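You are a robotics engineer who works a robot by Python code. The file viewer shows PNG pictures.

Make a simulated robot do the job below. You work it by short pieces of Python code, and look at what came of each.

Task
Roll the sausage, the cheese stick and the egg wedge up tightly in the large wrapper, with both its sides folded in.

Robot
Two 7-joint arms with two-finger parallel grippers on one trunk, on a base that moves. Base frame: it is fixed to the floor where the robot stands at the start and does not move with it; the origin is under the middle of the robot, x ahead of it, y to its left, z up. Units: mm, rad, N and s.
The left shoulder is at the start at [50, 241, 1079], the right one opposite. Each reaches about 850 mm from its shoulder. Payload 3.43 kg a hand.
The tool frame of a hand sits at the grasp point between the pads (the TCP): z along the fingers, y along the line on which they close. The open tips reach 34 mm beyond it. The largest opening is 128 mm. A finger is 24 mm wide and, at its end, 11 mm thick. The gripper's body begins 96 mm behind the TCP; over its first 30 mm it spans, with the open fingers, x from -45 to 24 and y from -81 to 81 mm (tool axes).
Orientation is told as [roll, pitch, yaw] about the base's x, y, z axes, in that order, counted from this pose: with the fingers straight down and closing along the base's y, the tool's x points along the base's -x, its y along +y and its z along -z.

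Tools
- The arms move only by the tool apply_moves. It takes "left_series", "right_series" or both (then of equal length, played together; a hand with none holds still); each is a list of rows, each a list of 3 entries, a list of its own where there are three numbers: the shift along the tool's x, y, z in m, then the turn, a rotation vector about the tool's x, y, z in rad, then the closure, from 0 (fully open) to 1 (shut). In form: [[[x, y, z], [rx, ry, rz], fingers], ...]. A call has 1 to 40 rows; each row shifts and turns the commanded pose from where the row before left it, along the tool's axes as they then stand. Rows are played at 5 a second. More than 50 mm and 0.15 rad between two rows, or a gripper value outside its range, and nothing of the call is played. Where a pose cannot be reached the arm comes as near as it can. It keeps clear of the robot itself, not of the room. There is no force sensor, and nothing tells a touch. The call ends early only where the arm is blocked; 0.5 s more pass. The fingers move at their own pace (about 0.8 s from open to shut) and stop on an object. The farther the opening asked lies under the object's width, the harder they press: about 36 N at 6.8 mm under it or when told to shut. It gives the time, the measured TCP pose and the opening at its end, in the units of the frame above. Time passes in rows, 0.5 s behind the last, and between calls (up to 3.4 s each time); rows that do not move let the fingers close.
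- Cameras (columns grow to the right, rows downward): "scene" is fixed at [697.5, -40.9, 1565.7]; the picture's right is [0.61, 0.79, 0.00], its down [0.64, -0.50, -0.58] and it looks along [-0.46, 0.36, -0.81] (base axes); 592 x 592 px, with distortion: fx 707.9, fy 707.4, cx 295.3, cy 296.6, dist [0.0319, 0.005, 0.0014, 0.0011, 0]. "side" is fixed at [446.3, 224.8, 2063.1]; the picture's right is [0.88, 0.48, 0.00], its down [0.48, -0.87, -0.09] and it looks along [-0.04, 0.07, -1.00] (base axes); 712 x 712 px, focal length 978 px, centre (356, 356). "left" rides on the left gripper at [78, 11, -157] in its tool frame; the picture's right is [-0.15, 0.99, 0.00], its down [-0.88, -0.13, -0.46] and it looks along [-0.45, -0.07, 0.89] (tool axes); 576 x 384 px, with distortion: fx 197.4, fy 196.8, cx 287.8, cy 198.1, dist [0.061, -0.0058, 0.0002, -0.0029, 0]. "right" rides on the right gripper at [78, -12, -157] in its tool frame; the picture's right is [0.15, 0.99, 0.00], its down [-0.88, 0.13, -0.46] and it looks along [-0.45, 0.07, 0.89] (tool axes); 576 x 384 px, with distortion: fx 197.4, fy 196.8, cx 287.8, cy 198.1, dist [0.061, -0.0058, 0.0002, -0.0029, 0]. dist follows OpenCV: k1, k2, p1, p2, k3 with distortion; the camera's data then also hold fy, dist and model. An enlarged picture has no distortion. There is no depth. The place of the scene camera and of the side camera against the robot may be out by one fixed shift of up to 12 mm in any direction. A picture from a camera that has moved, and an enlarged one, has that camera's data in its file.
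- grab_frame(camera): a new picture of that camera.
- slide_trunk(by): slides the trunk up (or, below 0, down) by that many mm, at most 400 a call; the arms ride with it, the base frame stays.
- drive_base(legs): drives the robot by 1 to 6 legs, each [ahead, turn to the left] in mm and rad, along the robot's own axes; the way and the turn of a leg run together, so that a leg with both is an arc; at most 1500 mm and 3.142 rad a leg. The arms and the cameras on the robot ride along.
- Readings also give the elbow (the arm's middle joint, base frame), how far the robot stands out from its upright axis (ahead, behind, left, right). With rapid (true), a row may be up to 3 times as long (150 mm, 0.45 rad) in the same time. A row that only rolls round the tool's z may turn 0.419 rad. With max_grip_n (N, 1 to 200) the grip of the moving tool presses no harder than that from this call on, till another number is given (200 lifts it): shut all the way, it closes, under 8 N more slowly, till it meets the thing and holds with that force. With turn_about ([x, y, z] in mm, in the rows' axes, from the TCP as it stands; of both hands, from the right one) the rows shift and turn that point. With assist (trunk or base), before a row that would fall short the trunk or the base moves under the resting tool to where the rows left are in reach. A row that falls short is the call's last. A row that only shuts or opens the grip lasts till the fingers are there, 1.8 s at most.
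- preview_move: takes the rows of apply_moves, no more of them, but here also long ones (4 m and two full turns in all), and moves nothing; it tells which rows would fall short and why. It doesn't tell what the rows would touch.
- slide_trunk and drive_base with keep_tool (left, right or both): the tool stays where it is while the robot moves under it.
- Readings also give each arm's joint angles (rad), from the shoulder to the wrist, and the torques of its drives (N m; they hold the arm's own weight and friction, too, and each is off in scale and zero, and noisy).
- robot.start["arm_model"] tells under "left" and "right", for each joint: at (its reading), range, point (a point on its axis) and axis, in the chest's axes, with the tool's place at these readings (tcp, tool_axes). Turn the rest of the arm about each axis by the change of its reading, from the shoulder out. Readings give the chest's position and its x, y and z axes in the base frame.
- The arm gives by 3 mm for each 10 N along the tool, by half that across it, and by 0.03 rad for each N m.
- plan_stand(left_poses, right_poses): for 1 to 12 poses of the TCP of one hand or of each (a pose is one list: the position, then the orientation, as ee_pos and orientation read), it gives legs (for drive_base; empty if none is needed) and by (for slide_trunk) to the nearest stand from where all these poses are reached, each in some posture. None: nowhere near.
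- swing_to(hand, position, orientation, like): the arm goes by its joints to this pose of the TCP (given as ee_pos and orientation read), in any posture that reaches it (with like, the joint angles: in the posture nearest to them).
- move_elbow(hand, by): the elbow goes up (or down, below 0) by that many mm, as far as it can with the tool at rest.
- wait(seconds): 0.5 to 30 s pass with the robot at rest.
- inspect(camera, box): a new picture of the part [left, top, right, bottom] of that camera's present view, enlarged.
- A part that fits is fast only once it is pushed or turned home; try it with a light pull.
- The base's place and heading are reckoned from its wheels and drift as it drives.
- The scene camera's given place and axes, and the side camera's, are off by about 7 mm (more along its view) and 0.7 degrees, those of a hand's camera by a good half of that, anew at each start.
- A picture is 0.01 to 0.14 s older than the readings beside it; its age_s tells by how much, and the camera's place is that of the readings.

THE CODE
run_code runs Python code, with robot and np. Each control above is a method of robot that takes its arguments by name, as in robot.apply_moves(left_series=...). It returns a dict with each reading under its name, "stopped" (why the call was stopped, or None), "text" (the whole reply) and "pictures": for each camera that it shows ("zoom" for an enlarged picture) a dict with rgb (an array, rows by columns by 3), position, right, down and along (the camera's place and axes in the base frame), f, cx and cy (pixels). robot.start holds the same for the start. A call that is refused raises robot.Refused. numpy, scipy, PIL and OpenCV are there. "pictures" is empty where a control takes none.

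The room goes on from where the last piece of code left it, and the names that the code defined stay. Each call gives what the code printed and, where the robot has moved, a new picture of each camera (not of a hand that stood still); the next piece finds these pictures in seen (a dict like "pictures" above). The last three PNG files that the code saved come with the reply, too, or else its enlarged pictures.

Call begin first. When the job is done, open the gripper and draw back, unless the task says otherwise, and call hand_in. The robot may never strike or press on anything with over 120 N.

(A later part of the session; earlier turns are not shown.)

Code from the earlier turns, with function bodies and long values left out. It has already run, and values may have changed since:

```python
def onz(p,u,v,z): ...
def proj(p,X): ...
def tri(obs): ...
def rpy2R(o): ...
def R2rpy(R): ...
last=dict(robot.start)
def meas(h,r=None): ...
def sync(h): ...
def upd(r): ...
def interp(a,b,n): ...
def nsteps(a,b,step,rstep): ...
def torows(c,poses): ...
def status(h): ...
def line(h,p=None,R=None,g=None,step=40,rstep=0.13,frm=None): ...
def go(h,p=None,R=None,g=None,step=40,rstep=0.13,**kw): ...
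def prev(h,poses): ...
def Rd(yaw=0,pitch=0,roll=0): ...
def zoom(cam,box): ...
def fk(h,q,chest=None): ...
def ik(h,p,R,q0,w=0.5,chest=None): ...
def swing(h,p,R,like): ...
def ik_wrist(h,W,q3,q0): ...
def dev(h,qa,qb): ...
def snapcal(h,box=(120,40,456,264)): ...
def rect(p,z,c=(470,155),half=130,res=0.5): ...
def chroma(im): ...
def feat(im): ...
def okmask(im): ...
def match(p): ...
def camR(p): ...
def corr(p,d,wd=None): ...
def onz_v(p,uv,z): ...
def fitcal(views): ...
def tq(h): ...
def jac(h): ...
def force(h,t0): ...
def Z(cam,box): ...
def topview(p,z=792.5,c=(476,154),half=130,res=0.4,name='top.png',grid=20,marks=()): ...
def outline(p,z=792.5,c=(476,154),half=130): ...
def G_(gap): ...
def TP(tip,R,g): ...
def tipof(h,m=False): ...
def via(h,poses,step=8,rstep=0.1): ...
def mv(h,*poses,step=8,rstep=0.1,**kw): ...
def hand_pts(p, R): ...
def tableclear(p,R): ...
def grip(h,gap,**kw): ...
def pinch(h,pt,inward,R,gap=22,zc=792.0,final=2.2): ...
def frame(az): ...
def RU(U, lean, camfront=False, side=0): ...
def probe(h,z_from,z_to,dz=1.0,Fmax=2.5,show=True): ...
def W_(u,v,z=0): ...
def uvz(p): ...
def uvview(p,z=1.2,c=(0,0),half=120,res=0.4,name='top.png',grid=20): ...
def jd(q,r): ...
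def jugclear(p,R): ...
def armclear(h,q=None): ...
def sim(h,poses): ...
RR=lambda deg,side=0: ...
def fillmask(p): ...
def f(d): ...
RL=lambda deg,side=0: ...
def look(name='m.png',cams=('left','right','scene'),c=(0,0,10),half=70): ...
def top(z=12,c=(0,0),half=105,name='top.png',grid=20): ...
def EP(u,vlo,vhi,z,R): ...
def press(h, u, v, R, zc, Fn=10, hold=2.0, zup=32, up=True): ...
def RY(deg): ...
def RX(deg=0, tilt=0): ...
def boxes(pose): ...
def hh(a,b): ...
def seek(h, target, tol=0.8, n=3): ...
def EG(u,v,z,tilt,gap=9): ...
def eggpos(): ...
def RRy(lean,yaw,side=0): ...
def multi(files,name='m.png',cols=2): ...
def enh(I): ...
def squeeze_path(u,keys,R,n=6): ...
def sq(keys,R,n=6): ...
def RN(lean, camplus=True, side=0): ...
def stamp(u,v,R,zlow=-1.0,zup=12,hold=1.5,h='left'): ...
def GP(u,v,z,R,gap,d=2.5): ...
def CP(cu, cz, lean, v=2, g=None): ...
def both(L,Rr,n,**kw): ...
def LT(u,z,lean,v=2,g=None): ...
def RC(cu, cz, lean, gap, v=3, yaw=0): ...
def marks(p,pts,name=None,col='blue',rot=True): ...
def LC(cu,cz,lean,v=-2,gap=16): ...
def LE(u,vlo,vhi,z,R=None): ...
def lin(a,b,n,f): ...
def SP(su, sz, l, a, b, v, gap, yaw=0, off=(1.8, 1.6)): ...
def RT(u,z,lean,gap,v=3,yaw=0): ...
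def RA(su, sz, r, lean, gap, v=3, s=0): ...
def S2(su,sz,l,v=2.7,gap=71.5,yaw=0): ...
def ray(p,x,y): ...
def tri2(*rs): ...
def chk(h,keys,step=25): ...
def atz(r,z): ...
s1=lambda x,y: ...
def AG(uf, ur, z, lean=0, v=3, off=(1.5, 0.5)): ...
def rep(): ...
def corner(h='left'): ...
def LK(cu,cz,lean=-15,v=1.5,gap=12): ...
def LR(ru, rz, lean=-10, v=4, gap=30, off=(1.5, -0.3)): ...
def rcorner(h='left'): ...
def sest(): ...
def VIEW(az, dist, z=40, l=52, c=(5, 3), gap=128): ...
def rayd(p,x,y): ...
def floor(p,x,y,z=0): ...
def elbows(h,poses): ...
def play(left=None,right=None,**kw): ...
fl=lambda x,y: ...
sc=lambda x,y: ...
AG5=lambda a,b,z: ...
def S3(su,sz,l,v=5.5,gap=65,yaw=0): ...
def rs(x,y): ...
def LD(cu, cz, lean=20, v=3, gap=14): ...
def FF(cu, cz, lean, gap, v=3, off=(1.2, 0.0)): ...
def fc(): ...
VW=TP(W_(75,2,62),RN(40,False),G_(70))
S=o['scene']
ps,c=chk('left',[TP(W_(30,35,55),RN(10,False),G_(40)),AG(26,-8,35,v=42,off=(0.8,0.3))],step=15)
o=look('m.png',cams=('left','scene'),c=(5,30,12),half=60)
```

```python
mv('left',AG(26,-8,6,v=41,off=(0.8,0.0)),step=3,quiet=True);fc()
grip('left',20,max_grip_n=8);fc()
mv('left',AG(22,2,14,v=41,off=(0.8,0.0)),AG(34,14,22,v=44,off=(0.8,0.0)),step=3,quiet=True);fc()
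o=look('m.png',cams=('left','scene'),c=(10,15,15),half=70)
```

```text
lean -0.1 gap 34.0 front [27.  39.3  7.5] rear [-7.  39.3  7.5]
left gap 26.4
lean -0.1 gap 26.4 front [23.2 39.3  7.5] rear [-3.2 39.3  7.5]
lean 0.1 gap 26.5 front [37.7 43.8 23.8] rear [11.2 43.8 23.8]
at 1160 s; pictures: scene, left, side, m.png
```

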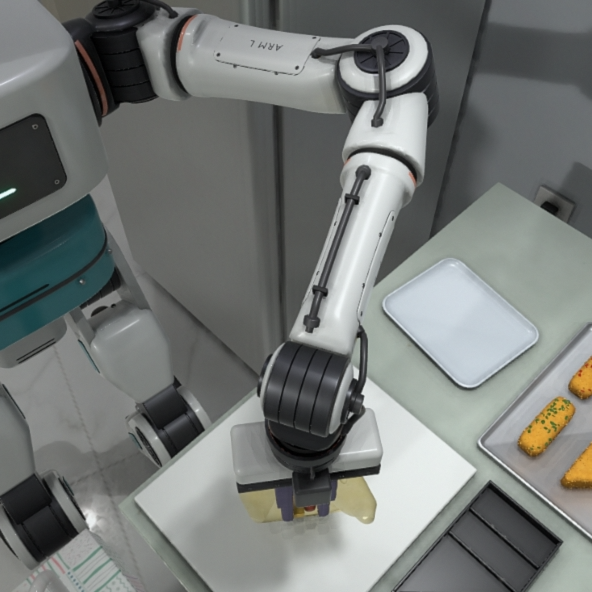

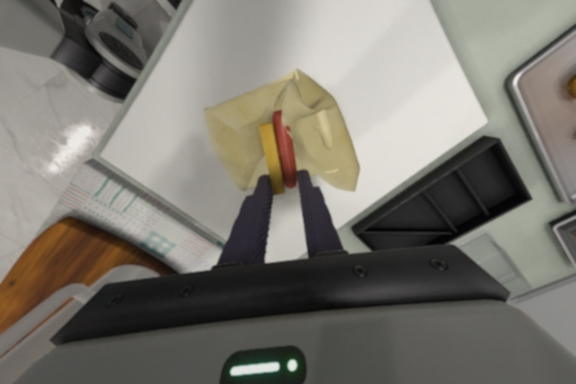

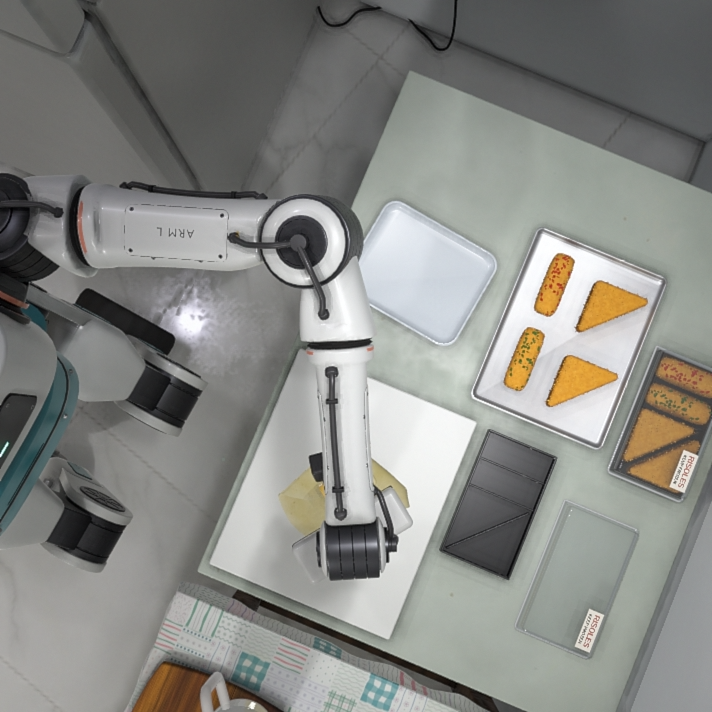

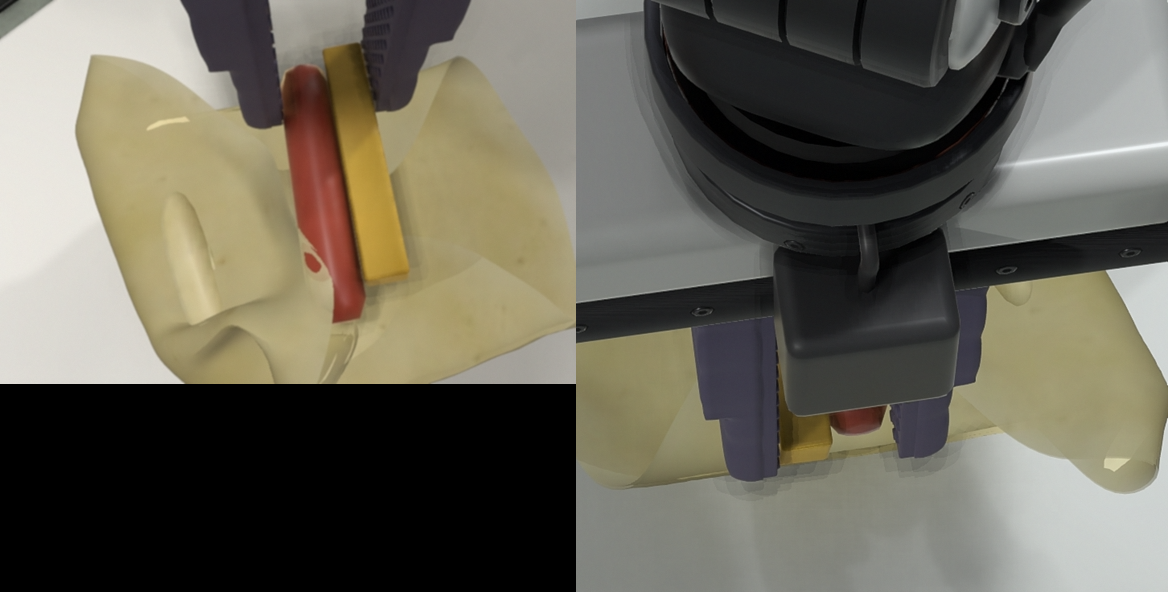

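```python
mv('left',AG(55,35,24,v=46,off=(0.8,0.0)),step=4,quiet=True);fc()
ps,c=chk('left',[AG(143,123,24,v=46,off=(0.8,0.0)),AG(143,123,12,v=46,off=(0.8,0.0))],step=8);print(c)
if min(c)>10:
    play(left=ps,quiet=True);fc()
o=look('m.png',cams=('left','scene'),c=(110,15,10),half=90)
```

```text
lean 0.1 gap 26.2 front [58.1 45.6 26.4] rear [31.9 45.6 26.4]
(119, 208, 29, 137)
lean 0.1 gap 26.2 front [146.8  44.   13.5] rear [120.6  44.   13.5]
at 1171 s; pictures: scene, left, side, m.png
```

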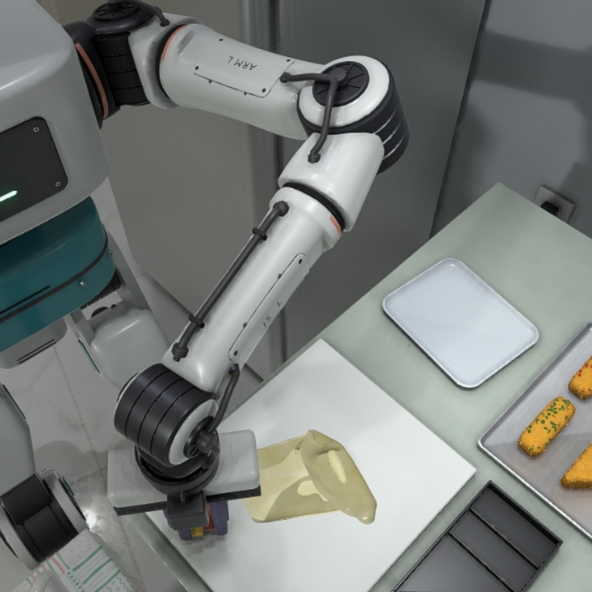

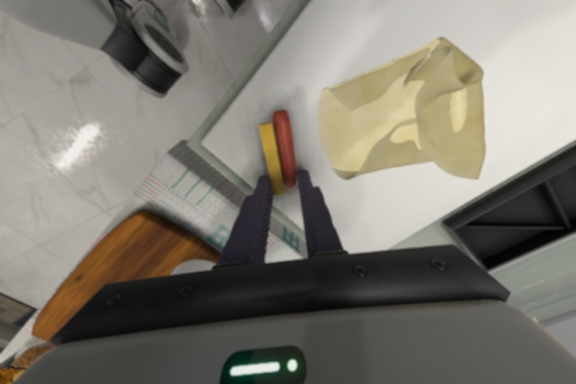

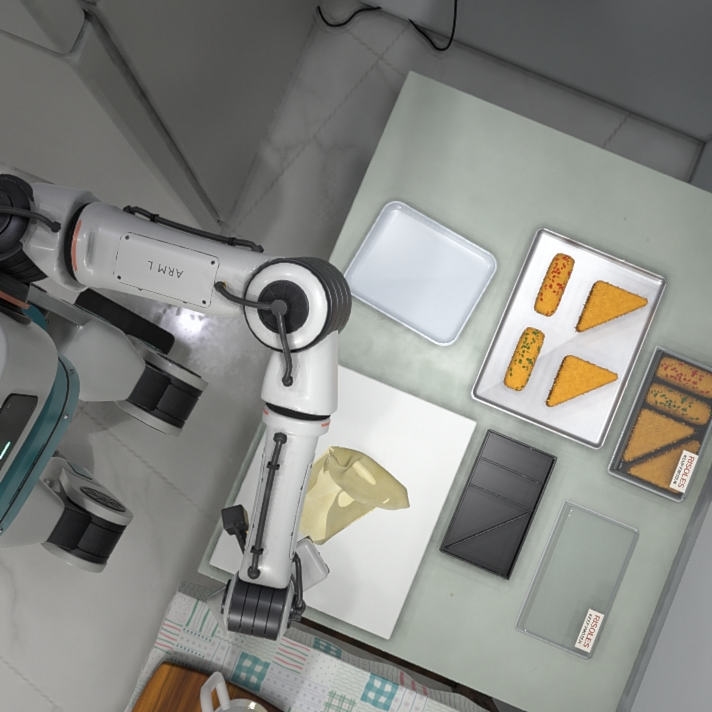

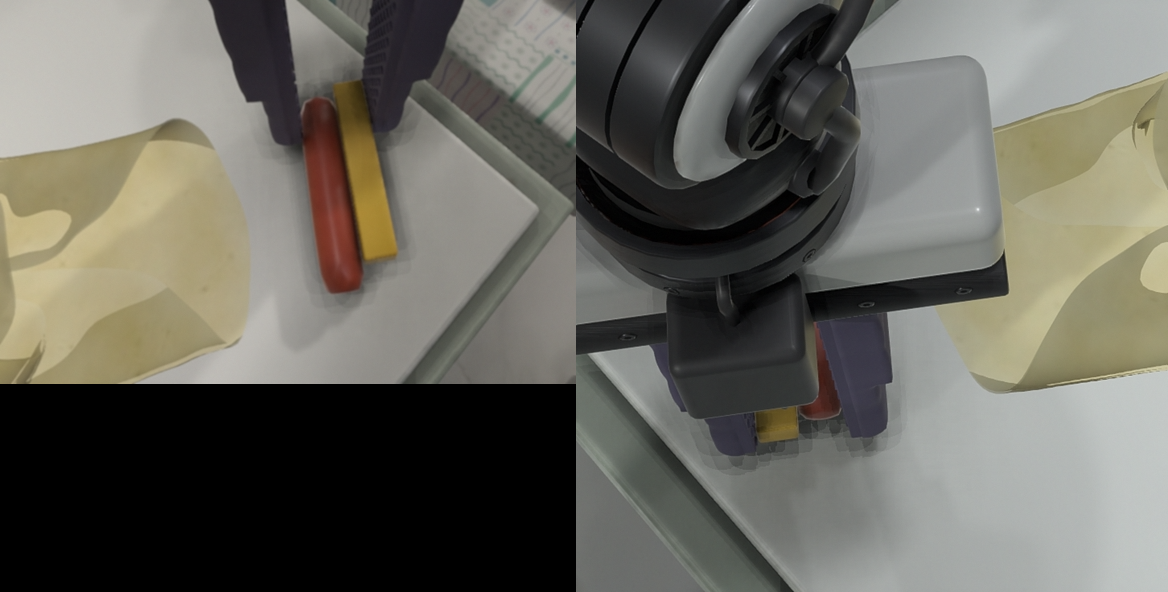

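```python
t0=tq('left')
for z in(7,4.5,3,2):
    mv('left',AG(143,123,z,v=46,off=(0.8,0.0)),step=2,quiet=True);fc();print(force('left',t0).round(1))
grip('left',29);grip('left',36)
mv('left',TP(W_(134,46,45),RN(0,False),G_(36)),step=6,quiet=True)
ps,c=chk('left',[TP(W_(120,40,80),RN(25,False),G_(36))],step=12);print(c);play(left=ps,quiet=True)
t=top(z=8,c=(25,5),half=135,name='top.png')
o=look('m.png',cams=('left','scene'),c=(0,5,12),half=90)
```

```text
lean 0.1 gap 26.2 front [145.2  44.8   8.2] rear [119.   44.8   8.2]
[-0.  -1.  -1.1]
lean 0.1 gap 26.2 front [145.4  45.4   4.2] rear [119.2  45.4   4.2]
[ 0.  -2.  -2.4]
lean 0.2 gap 26.2 front [145.6  45.3   4.1] rear [119.4  45.3   4.1]
[ 0.3 -4.4 -6.7]
lean 0.2 gap 26.4 front [145.8  44.4   5. ] rear [119.4  44.4   5. ]
[-0.5 -4.  -6. ]
left gap 29.0
left gap 36.1
(116, 90, 11, 159)
Traceback (most recent call last):
  File "code249", line 6, in <module>
    ps,c=chk('left',[TP(W_(120,40,80),RN(25,False),G_(36))],step=12);print(c);play(left=ps,quiet=True)
                                                                              ~~~~^^^^^^^^^^^^^^^^^^^^
  File "code219", line 7, in play
    return _play4(left=left,right=right,**kw)
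  File "code79", line 23, in play
    return _play3(left=left,right=right,**kw)
  File "code30", line 20, in play
    if j<12 or t<5: raise RuntimeError(f'{h} clearance jug {j:.0f} table {t:.0f}')
                    ^^^^^^^^^^^^^^^^^^^^^^^^^^^^^^^^^^^^^^^^^^^^^^^^^^^^^^^^^^^^^^
RuntimeError: left clearance jug 11 table 159
at 1182 s; pictures: scene, left, side
```

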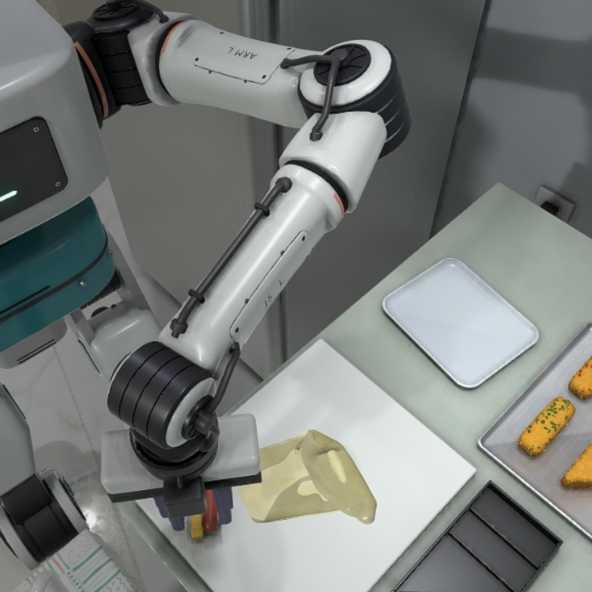

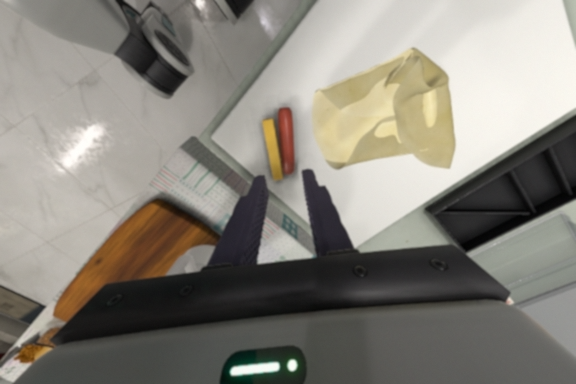

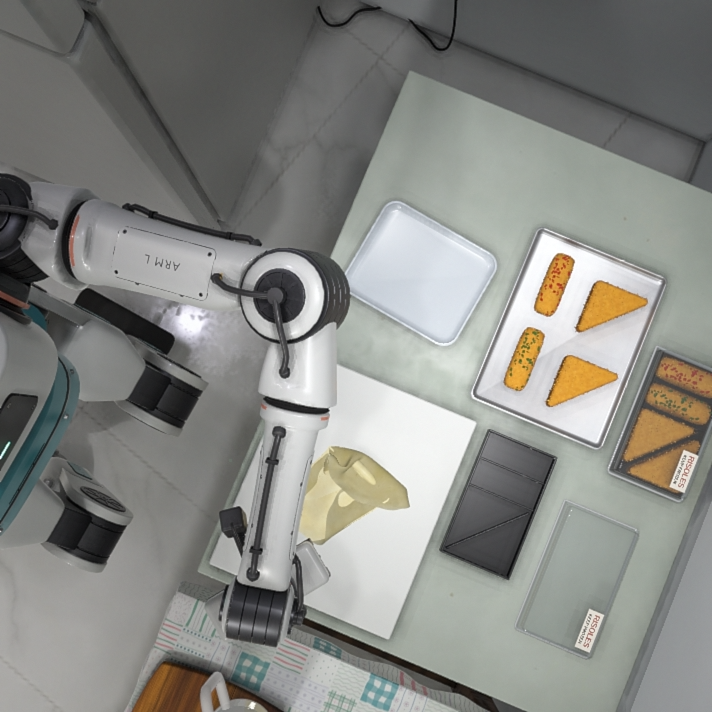

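```python
VW=TP(W_(85,-5,75),RN(38,False),G_(50))
ps,c=chk('left',[TP(W_(105,15,70),RN(10,False),G_(40)),VW],step=15);print(c);play(left=ps,quiet=True)
t=top(z=8,c=(25,5),half=135,name='top.png')
o=look('m.png',cams=('left','scene'),c=(0,5,12),half=90)
```

```text
(107, 108, 38, 123)
at 1184 s; pictures: scene, left, side, top.png, m.png
```

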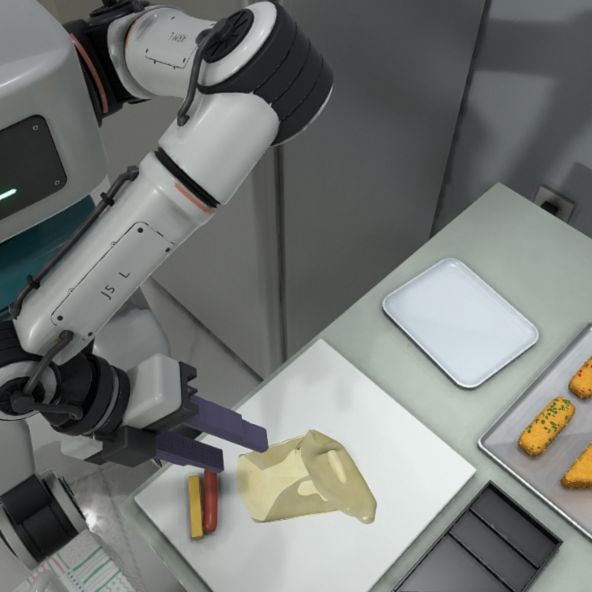

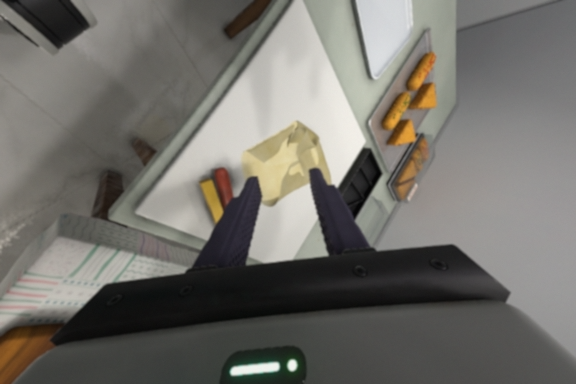

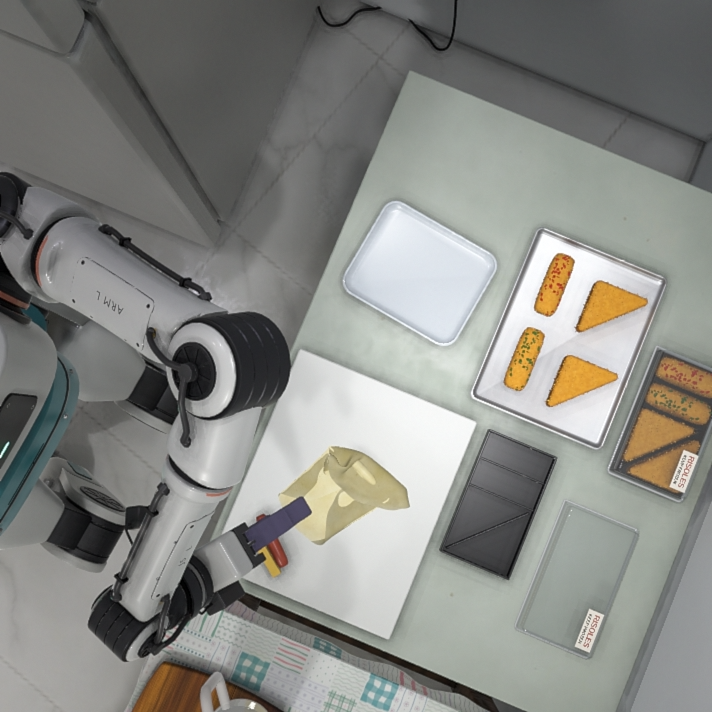

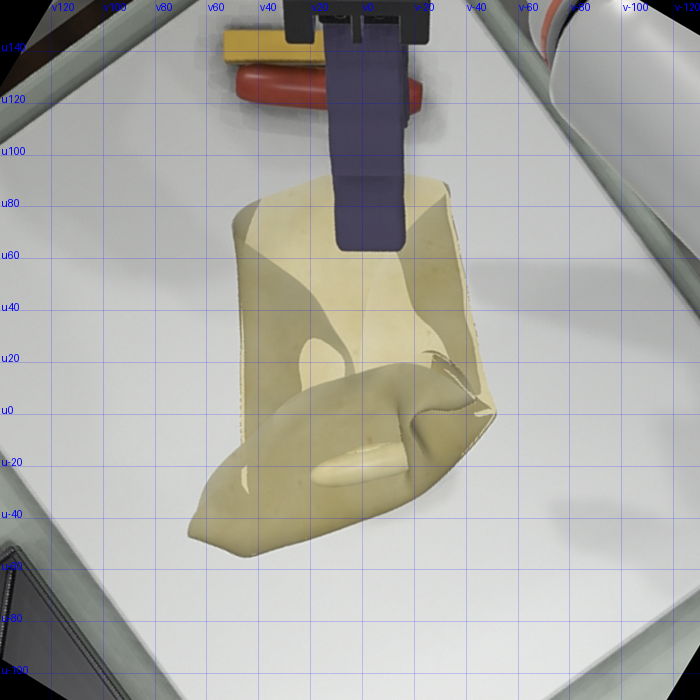

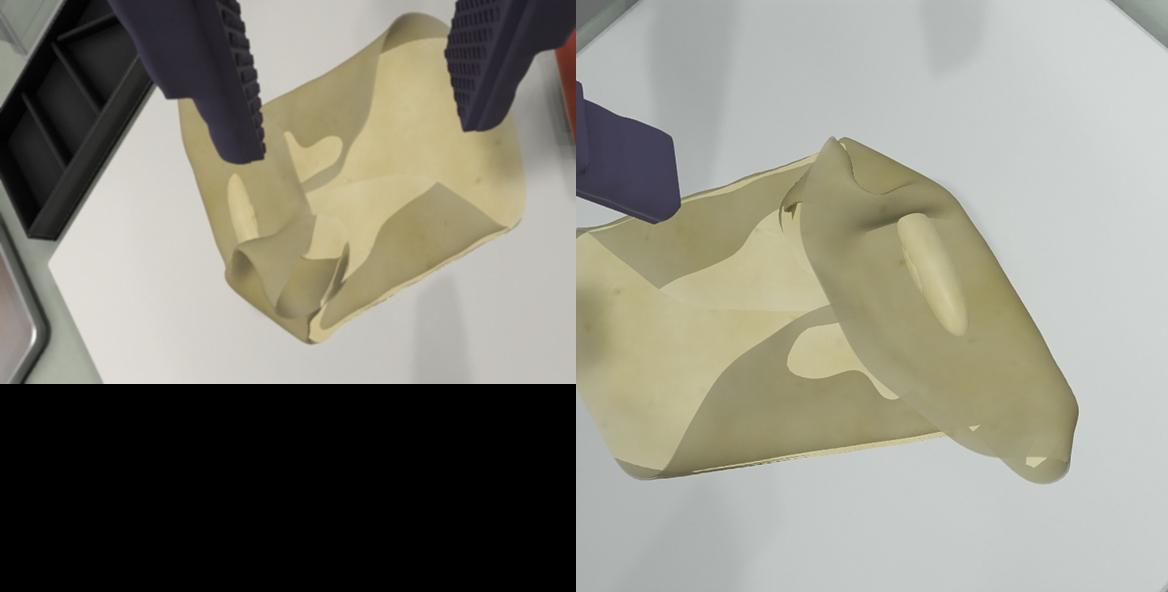

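```python
def curve(p,pts,dx=0):
    for px in pts: print(px,[tuple(float(x) for x in atz(ray(p,px[0]-dx,px[1]),z)[:2]) for z in(4,10,16,22,28)])
curve(o['scene'],[(802,205),(803,245),(832,307),(860,352),(893,385),(945,433)],576)
curve(o['left'],[(575-x,383-y) for x,y in[(312,213),(303,180),(287,135),(302,256),(278,295)]])
t=top(z=12,c=(0,5),half=70,name='top.png',grid=10)
```

```text
(802, 205) [(16.4, -31.9), (16.9, -29.3), (17.3, -26.8), (17.7, -24.2), (18.1, -21.6)]
(803, 245) [(18.1, -18.7), (18.5, -16.2), (19.0, -13.7), (19.4, -11.3), (19.8, -8.8)]
(832, 307) [(12.3, 2.5), (12.8, 4.8), (13.2, 7.1), (13.7, 9.5), (14.2, 11.8)]
(860, 352) [(6.1, 17.9), (6.6, 20.0), (7.2, 22.2), (7.7, 24.4), (8.2, 26.6)]
(893, 385) [(-2.0, 29.4), (-1.5, 31.5), (-0.9, 33.6), (-0.3, 35.7), (0.2, 37.8)]
(945, 433) [(-14.9, 46.2), (-14.2, 48.1), (-13.6, 50.1), (-12.9, 52.1), (-12.2, 54.0)]
(263, 170) [(4.8, -4.3), (9.6, -6.4), (14.4, -8.5), (19.2, -10.6), (24.0, -12.6)]
(272, 203) [(2.4, 9.8), (7.3, 7.3), (12.2, 4.9), (17.0, 2.4), (21.9, -0.0)]
(288, 248) [(-3.0, 30.9), (2.0, 27.9), (7.0, 24.9), (12.0, 21.9), (17.0, 18.8)]
(273, 127) [(-2.7, -19.0), (2.2, -20.7), (7.2, -22.4), (12.2, -24.1), (17.2, -25.8)]
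(297, 88) [(-17.0, -30.4), (-11.6, -31.8), (-6.3, -33.2), (-0.9, -34.6), (4.5, -36.0)]
at 1184 s; pictures: top.png
```

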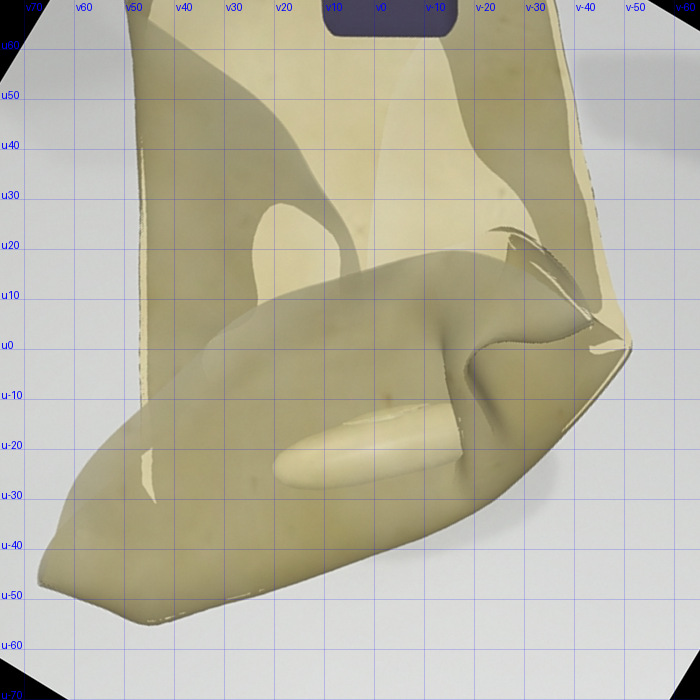

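```python
ps,c=chk('left',[FF(45,35,40,28,v=6),FF(30,13,40,28,v=6)],step=10);print(c);play(left=ps,quiet=True);fc()
mv('left',FF(26,11.5,40,28,v=6),FF(3,11.5,40,28,v=6),step=3,quiet=True);fc()
play(left=[FF(3,12+0.1*(28-g),40,g,v=6) for g in(24,20,16,12,8,5,2.2,2.2,2.2)],quiet=True);fc()
o=look('m.png',cams=('left','scene'),c=(0,5,12),half=70)
```

```text
(74, 121, 51, 65)
lean 39.7 gap 28.9 front [31.   3.5 13.5] rear [ 8.8  3.5 32. ]
lean 39.6 gap 28.9 front [ 3.   5.4 11.5] rear [-19.3   5.4  29.9]
lean 39.7 gap 1.9 front [ 1.8  4.9 16.5] rear [ 0.3  4.9 17.7]
at 1191 s; pictures: scene, left, side, m.png
```

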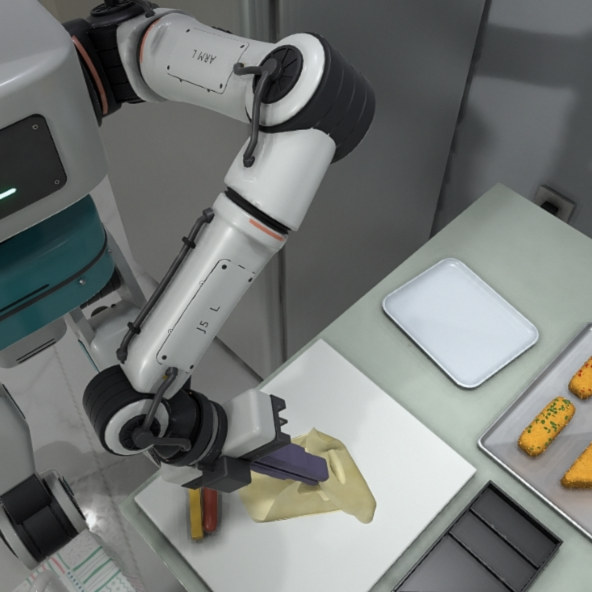

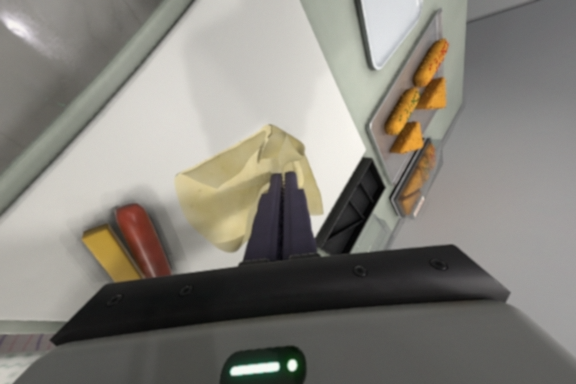

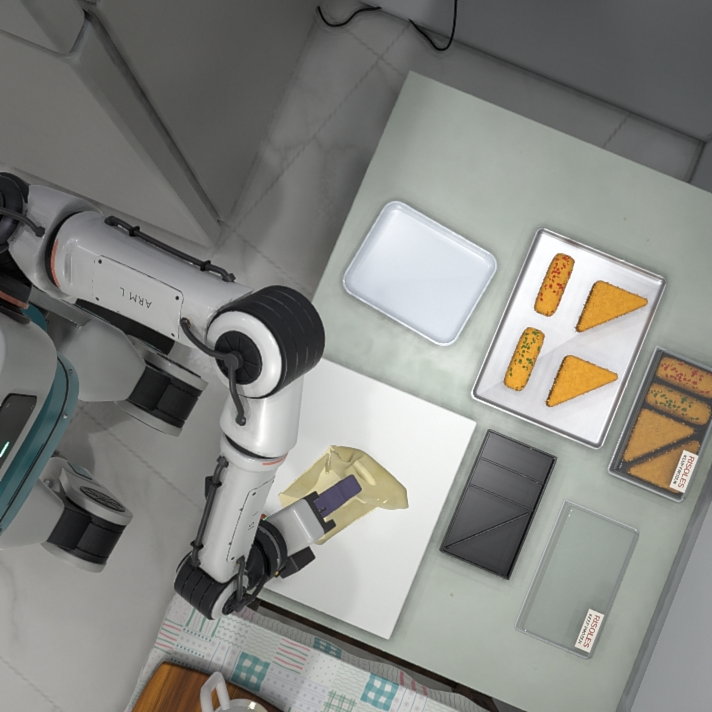

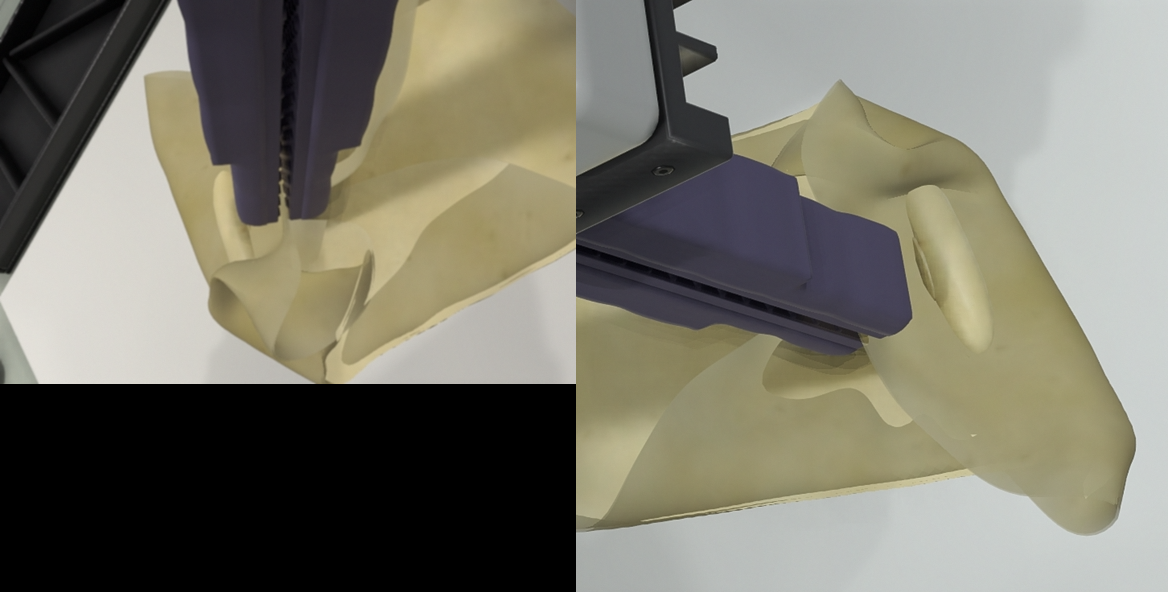

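```python
g=G_(1.6)
def PN(u,v,z,lean,gap=1.6): return TP(W_(u,v,z),RN(lean,False),G_(gap))
ps,c=chk('left',[PN(-2,4,32,35),PN(-18,0,50,20),PN(-48,-8,56,0)],step=5);print(c);play(left=ps,quiet=True);fc()
o=look('m.png',cams=('left','scene'),c=(-25,0,25),half=90)
```

```text
(85, 197, 78, 64)
lean -0.3 gap 1.8 front [-48.7  -8.8  56.9] rear [-50.5  -8.8  56.9]
at 1196 s; pictures: scene, left, side, m.png
```

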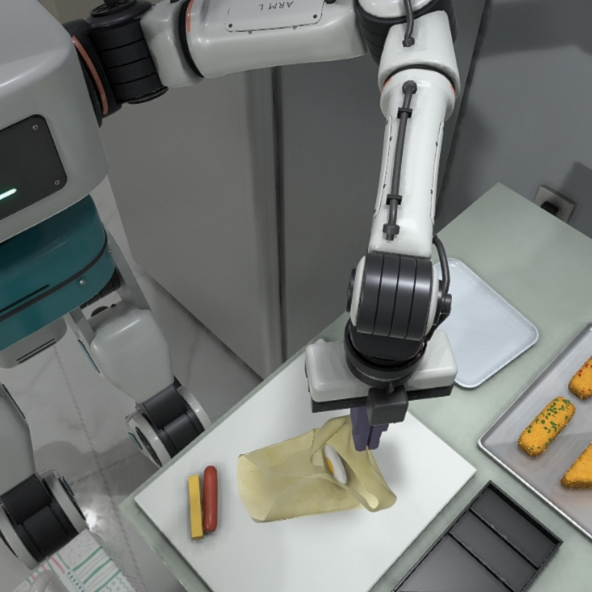

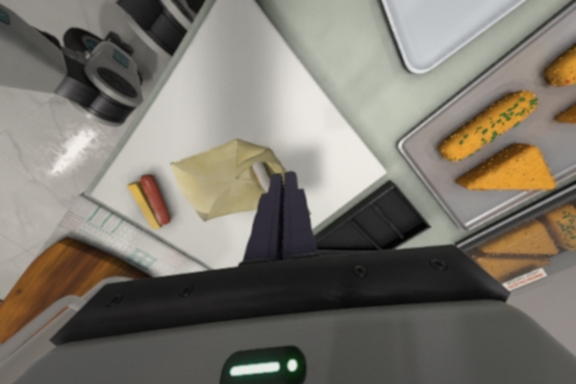

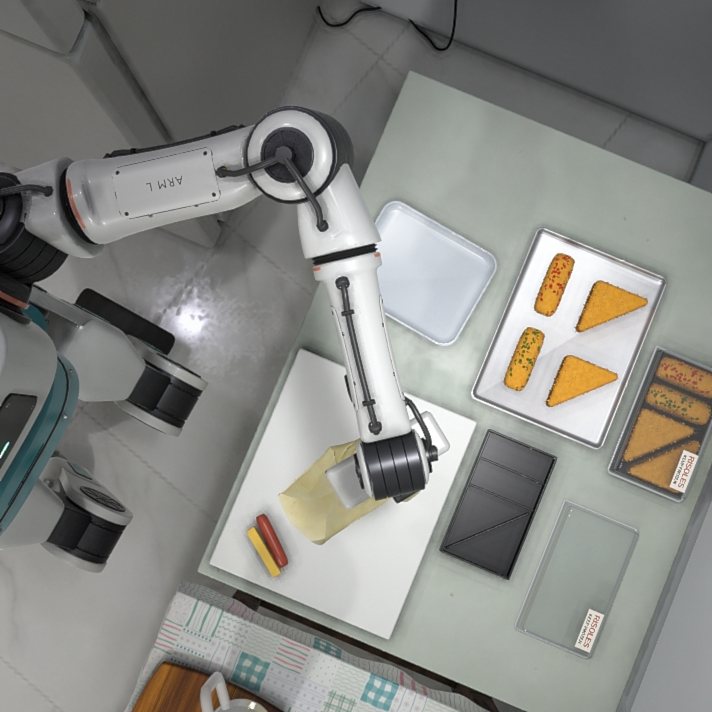

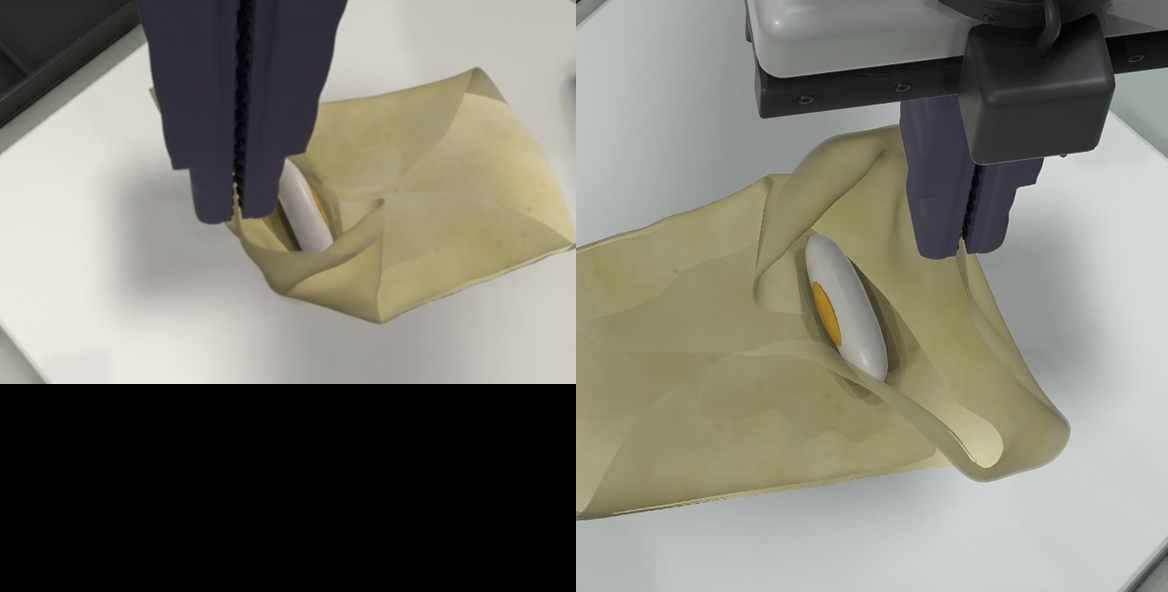

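```python
ps,c=chk('left',[PN(-76,-17,44,-18),PN(-94,-25,18,-35)],step=5);print(c);play(left=ps,quiet=True);fc()
o=look('m.png',cams=('left','scene'),c=(-35,0,10),half=100)
```

```text
(311, 394, 228, 73)
lean -35.1 gap 1.8 front [-92.9 -24.9  20.9] rear [-94.4 -24.9  19.9]
at 1200 s; pictures: scene, left, side, m.png
```

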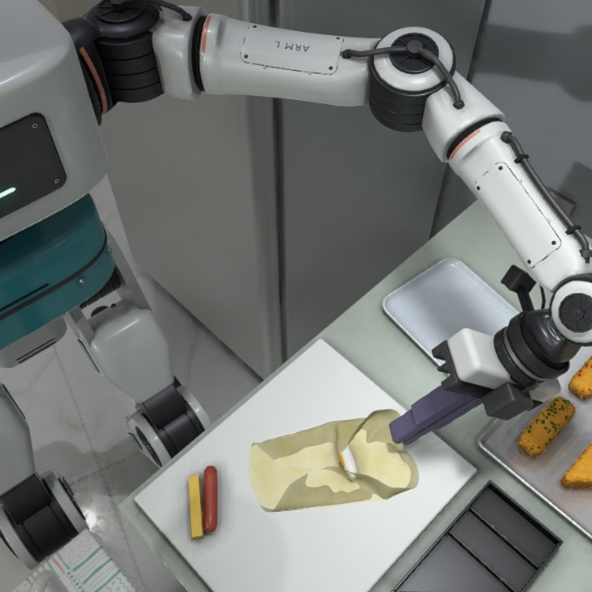

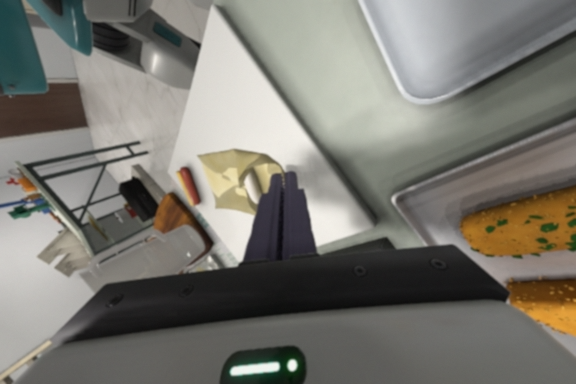

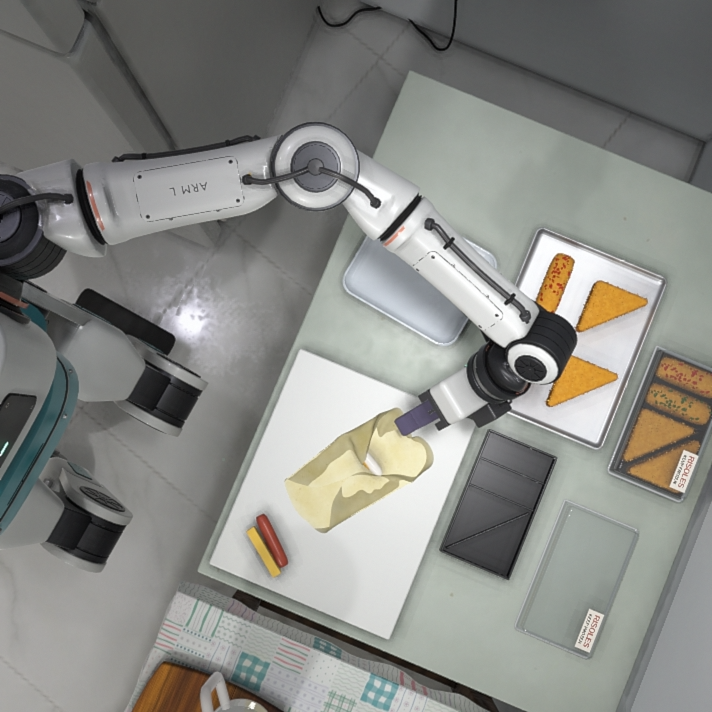

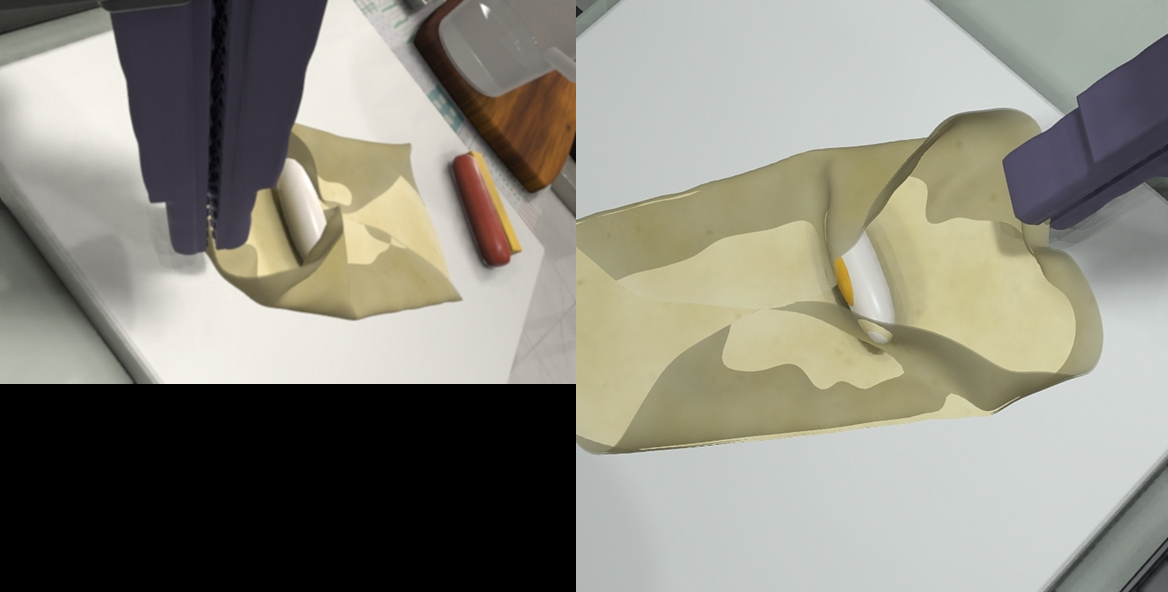

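```python
mv('left',PN(-95,-25,11,-35),step=3,quiet=True)
grip('left',8)
mv('left',PN(-106,-25,26,-35,8),PN(-120,-25,60,-30,20),step=6,quiet=True)
t=top(z=6,c=(5,0),half=140,name='top.png')
o=look('m.png',cams=('left','scene'),c=(-20,0,10),half=110)
```

```text
left gap 7.3
at 1204 s; pictures: scene, left, side, top.png, m.png
```

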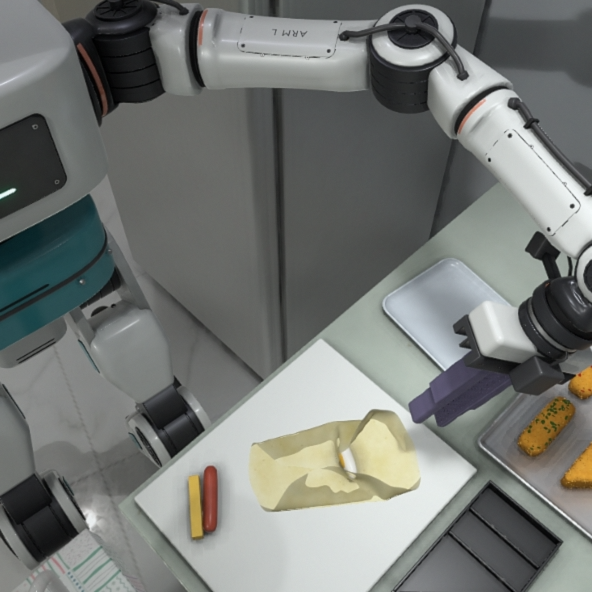

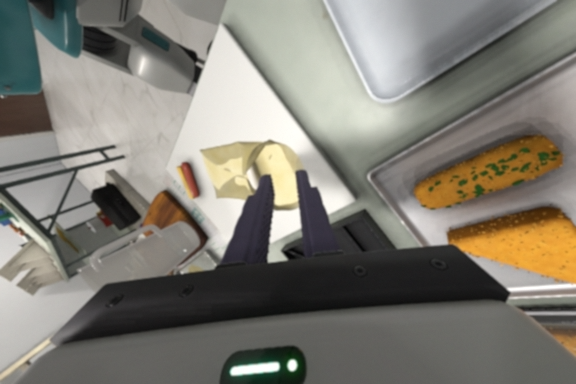

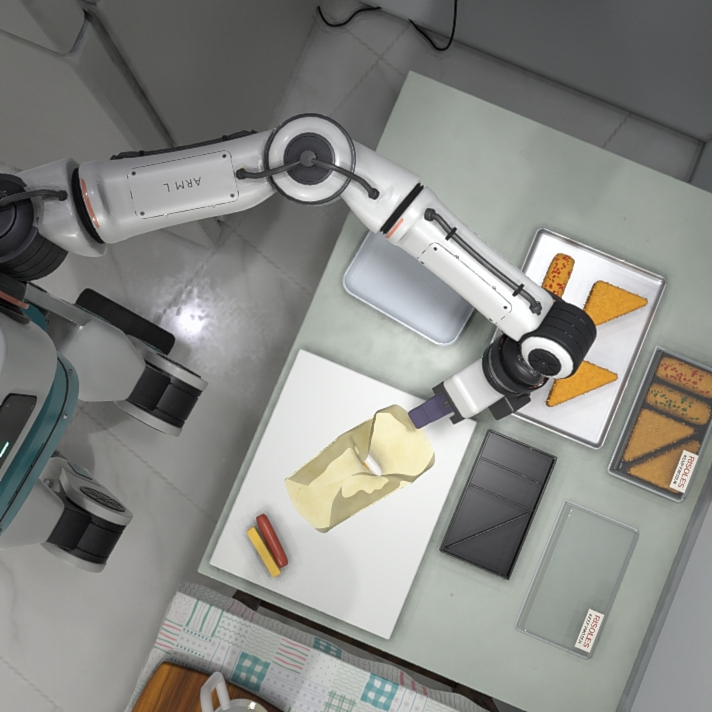

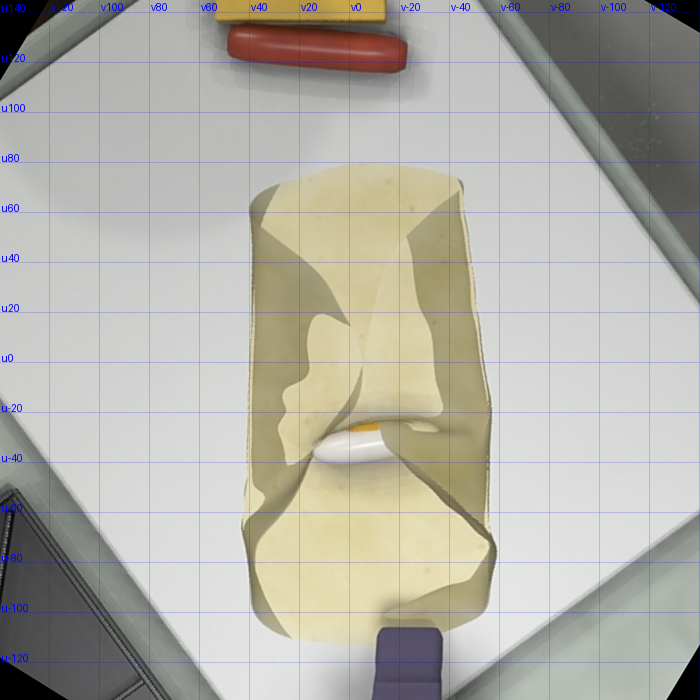

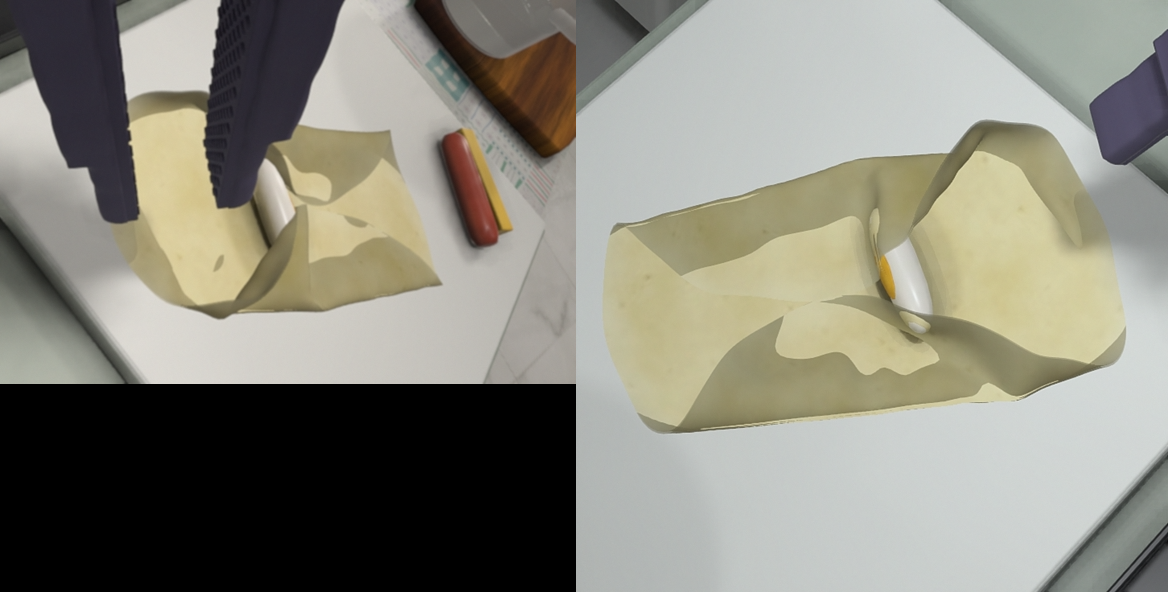

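```python
def LV(u,v,z,gap,lean=0): return TP(W_(u+0.8,v,z-0.5),RL(lean),G_(gap))
ps,c=chk('left',[PN(-90,-15,70,-15,16),LV(-60,-5,60,14),LV(-60,-5,25,14)],step=12);print(c);play(left=ps,quiet=True)
mv('left',LV(-60,-5,7,14),step=4,quiet=True)
play(left=[LV(-60,-5-2*(g-14)/86,7+3*(g-14)/86,g) for g in np.linspace(20,100,14)]+[LV(-60,-7,10,100)]*2,quiet=True)
print(uvz(tipof('left',True)).round(1),last['left_finger_gap'])
o=look('m.png',cams=('left','scene'),c=(-20,-5,10),half=110)
```

```text
(296, 383, 233, 138)
[-60.9  -8.5   9.3] 100.1
at 1240 s; pictures: scene, left, side, m.png
```

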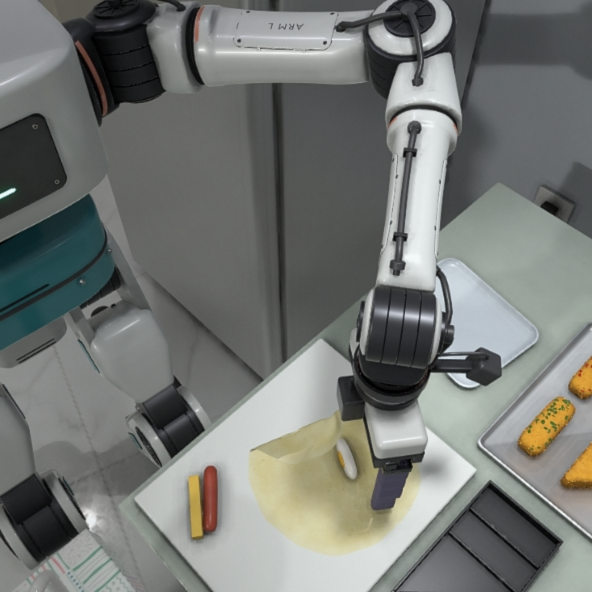

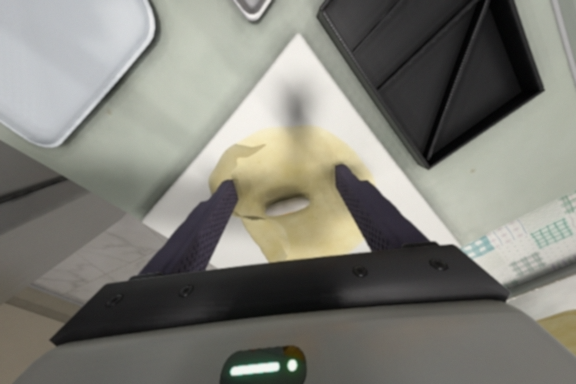

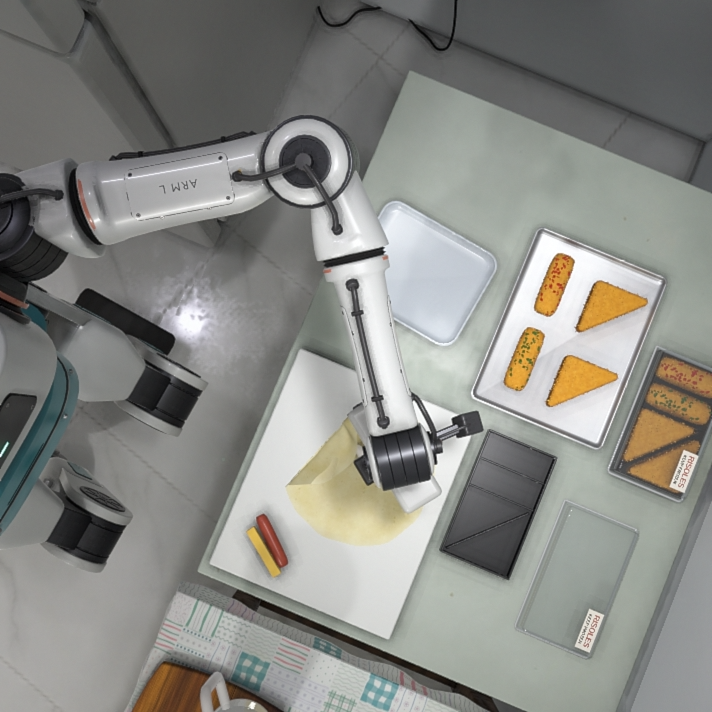

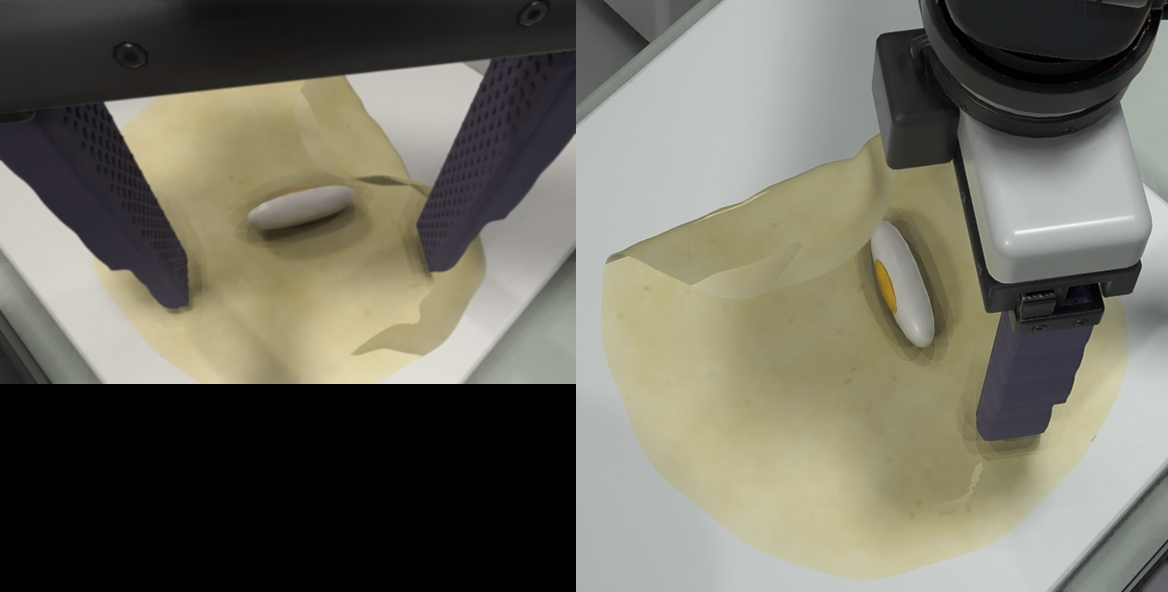

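```python
mv('left',LV(-40,-10,11,100),LV(-15,-12,11,100),step=4,quiet=True)
o=look('m.png',cams=('left','scene'),c=(0,-25,10),half=110)
```

```text
at 1243 s; pictures: scene, left, side, m.png
```

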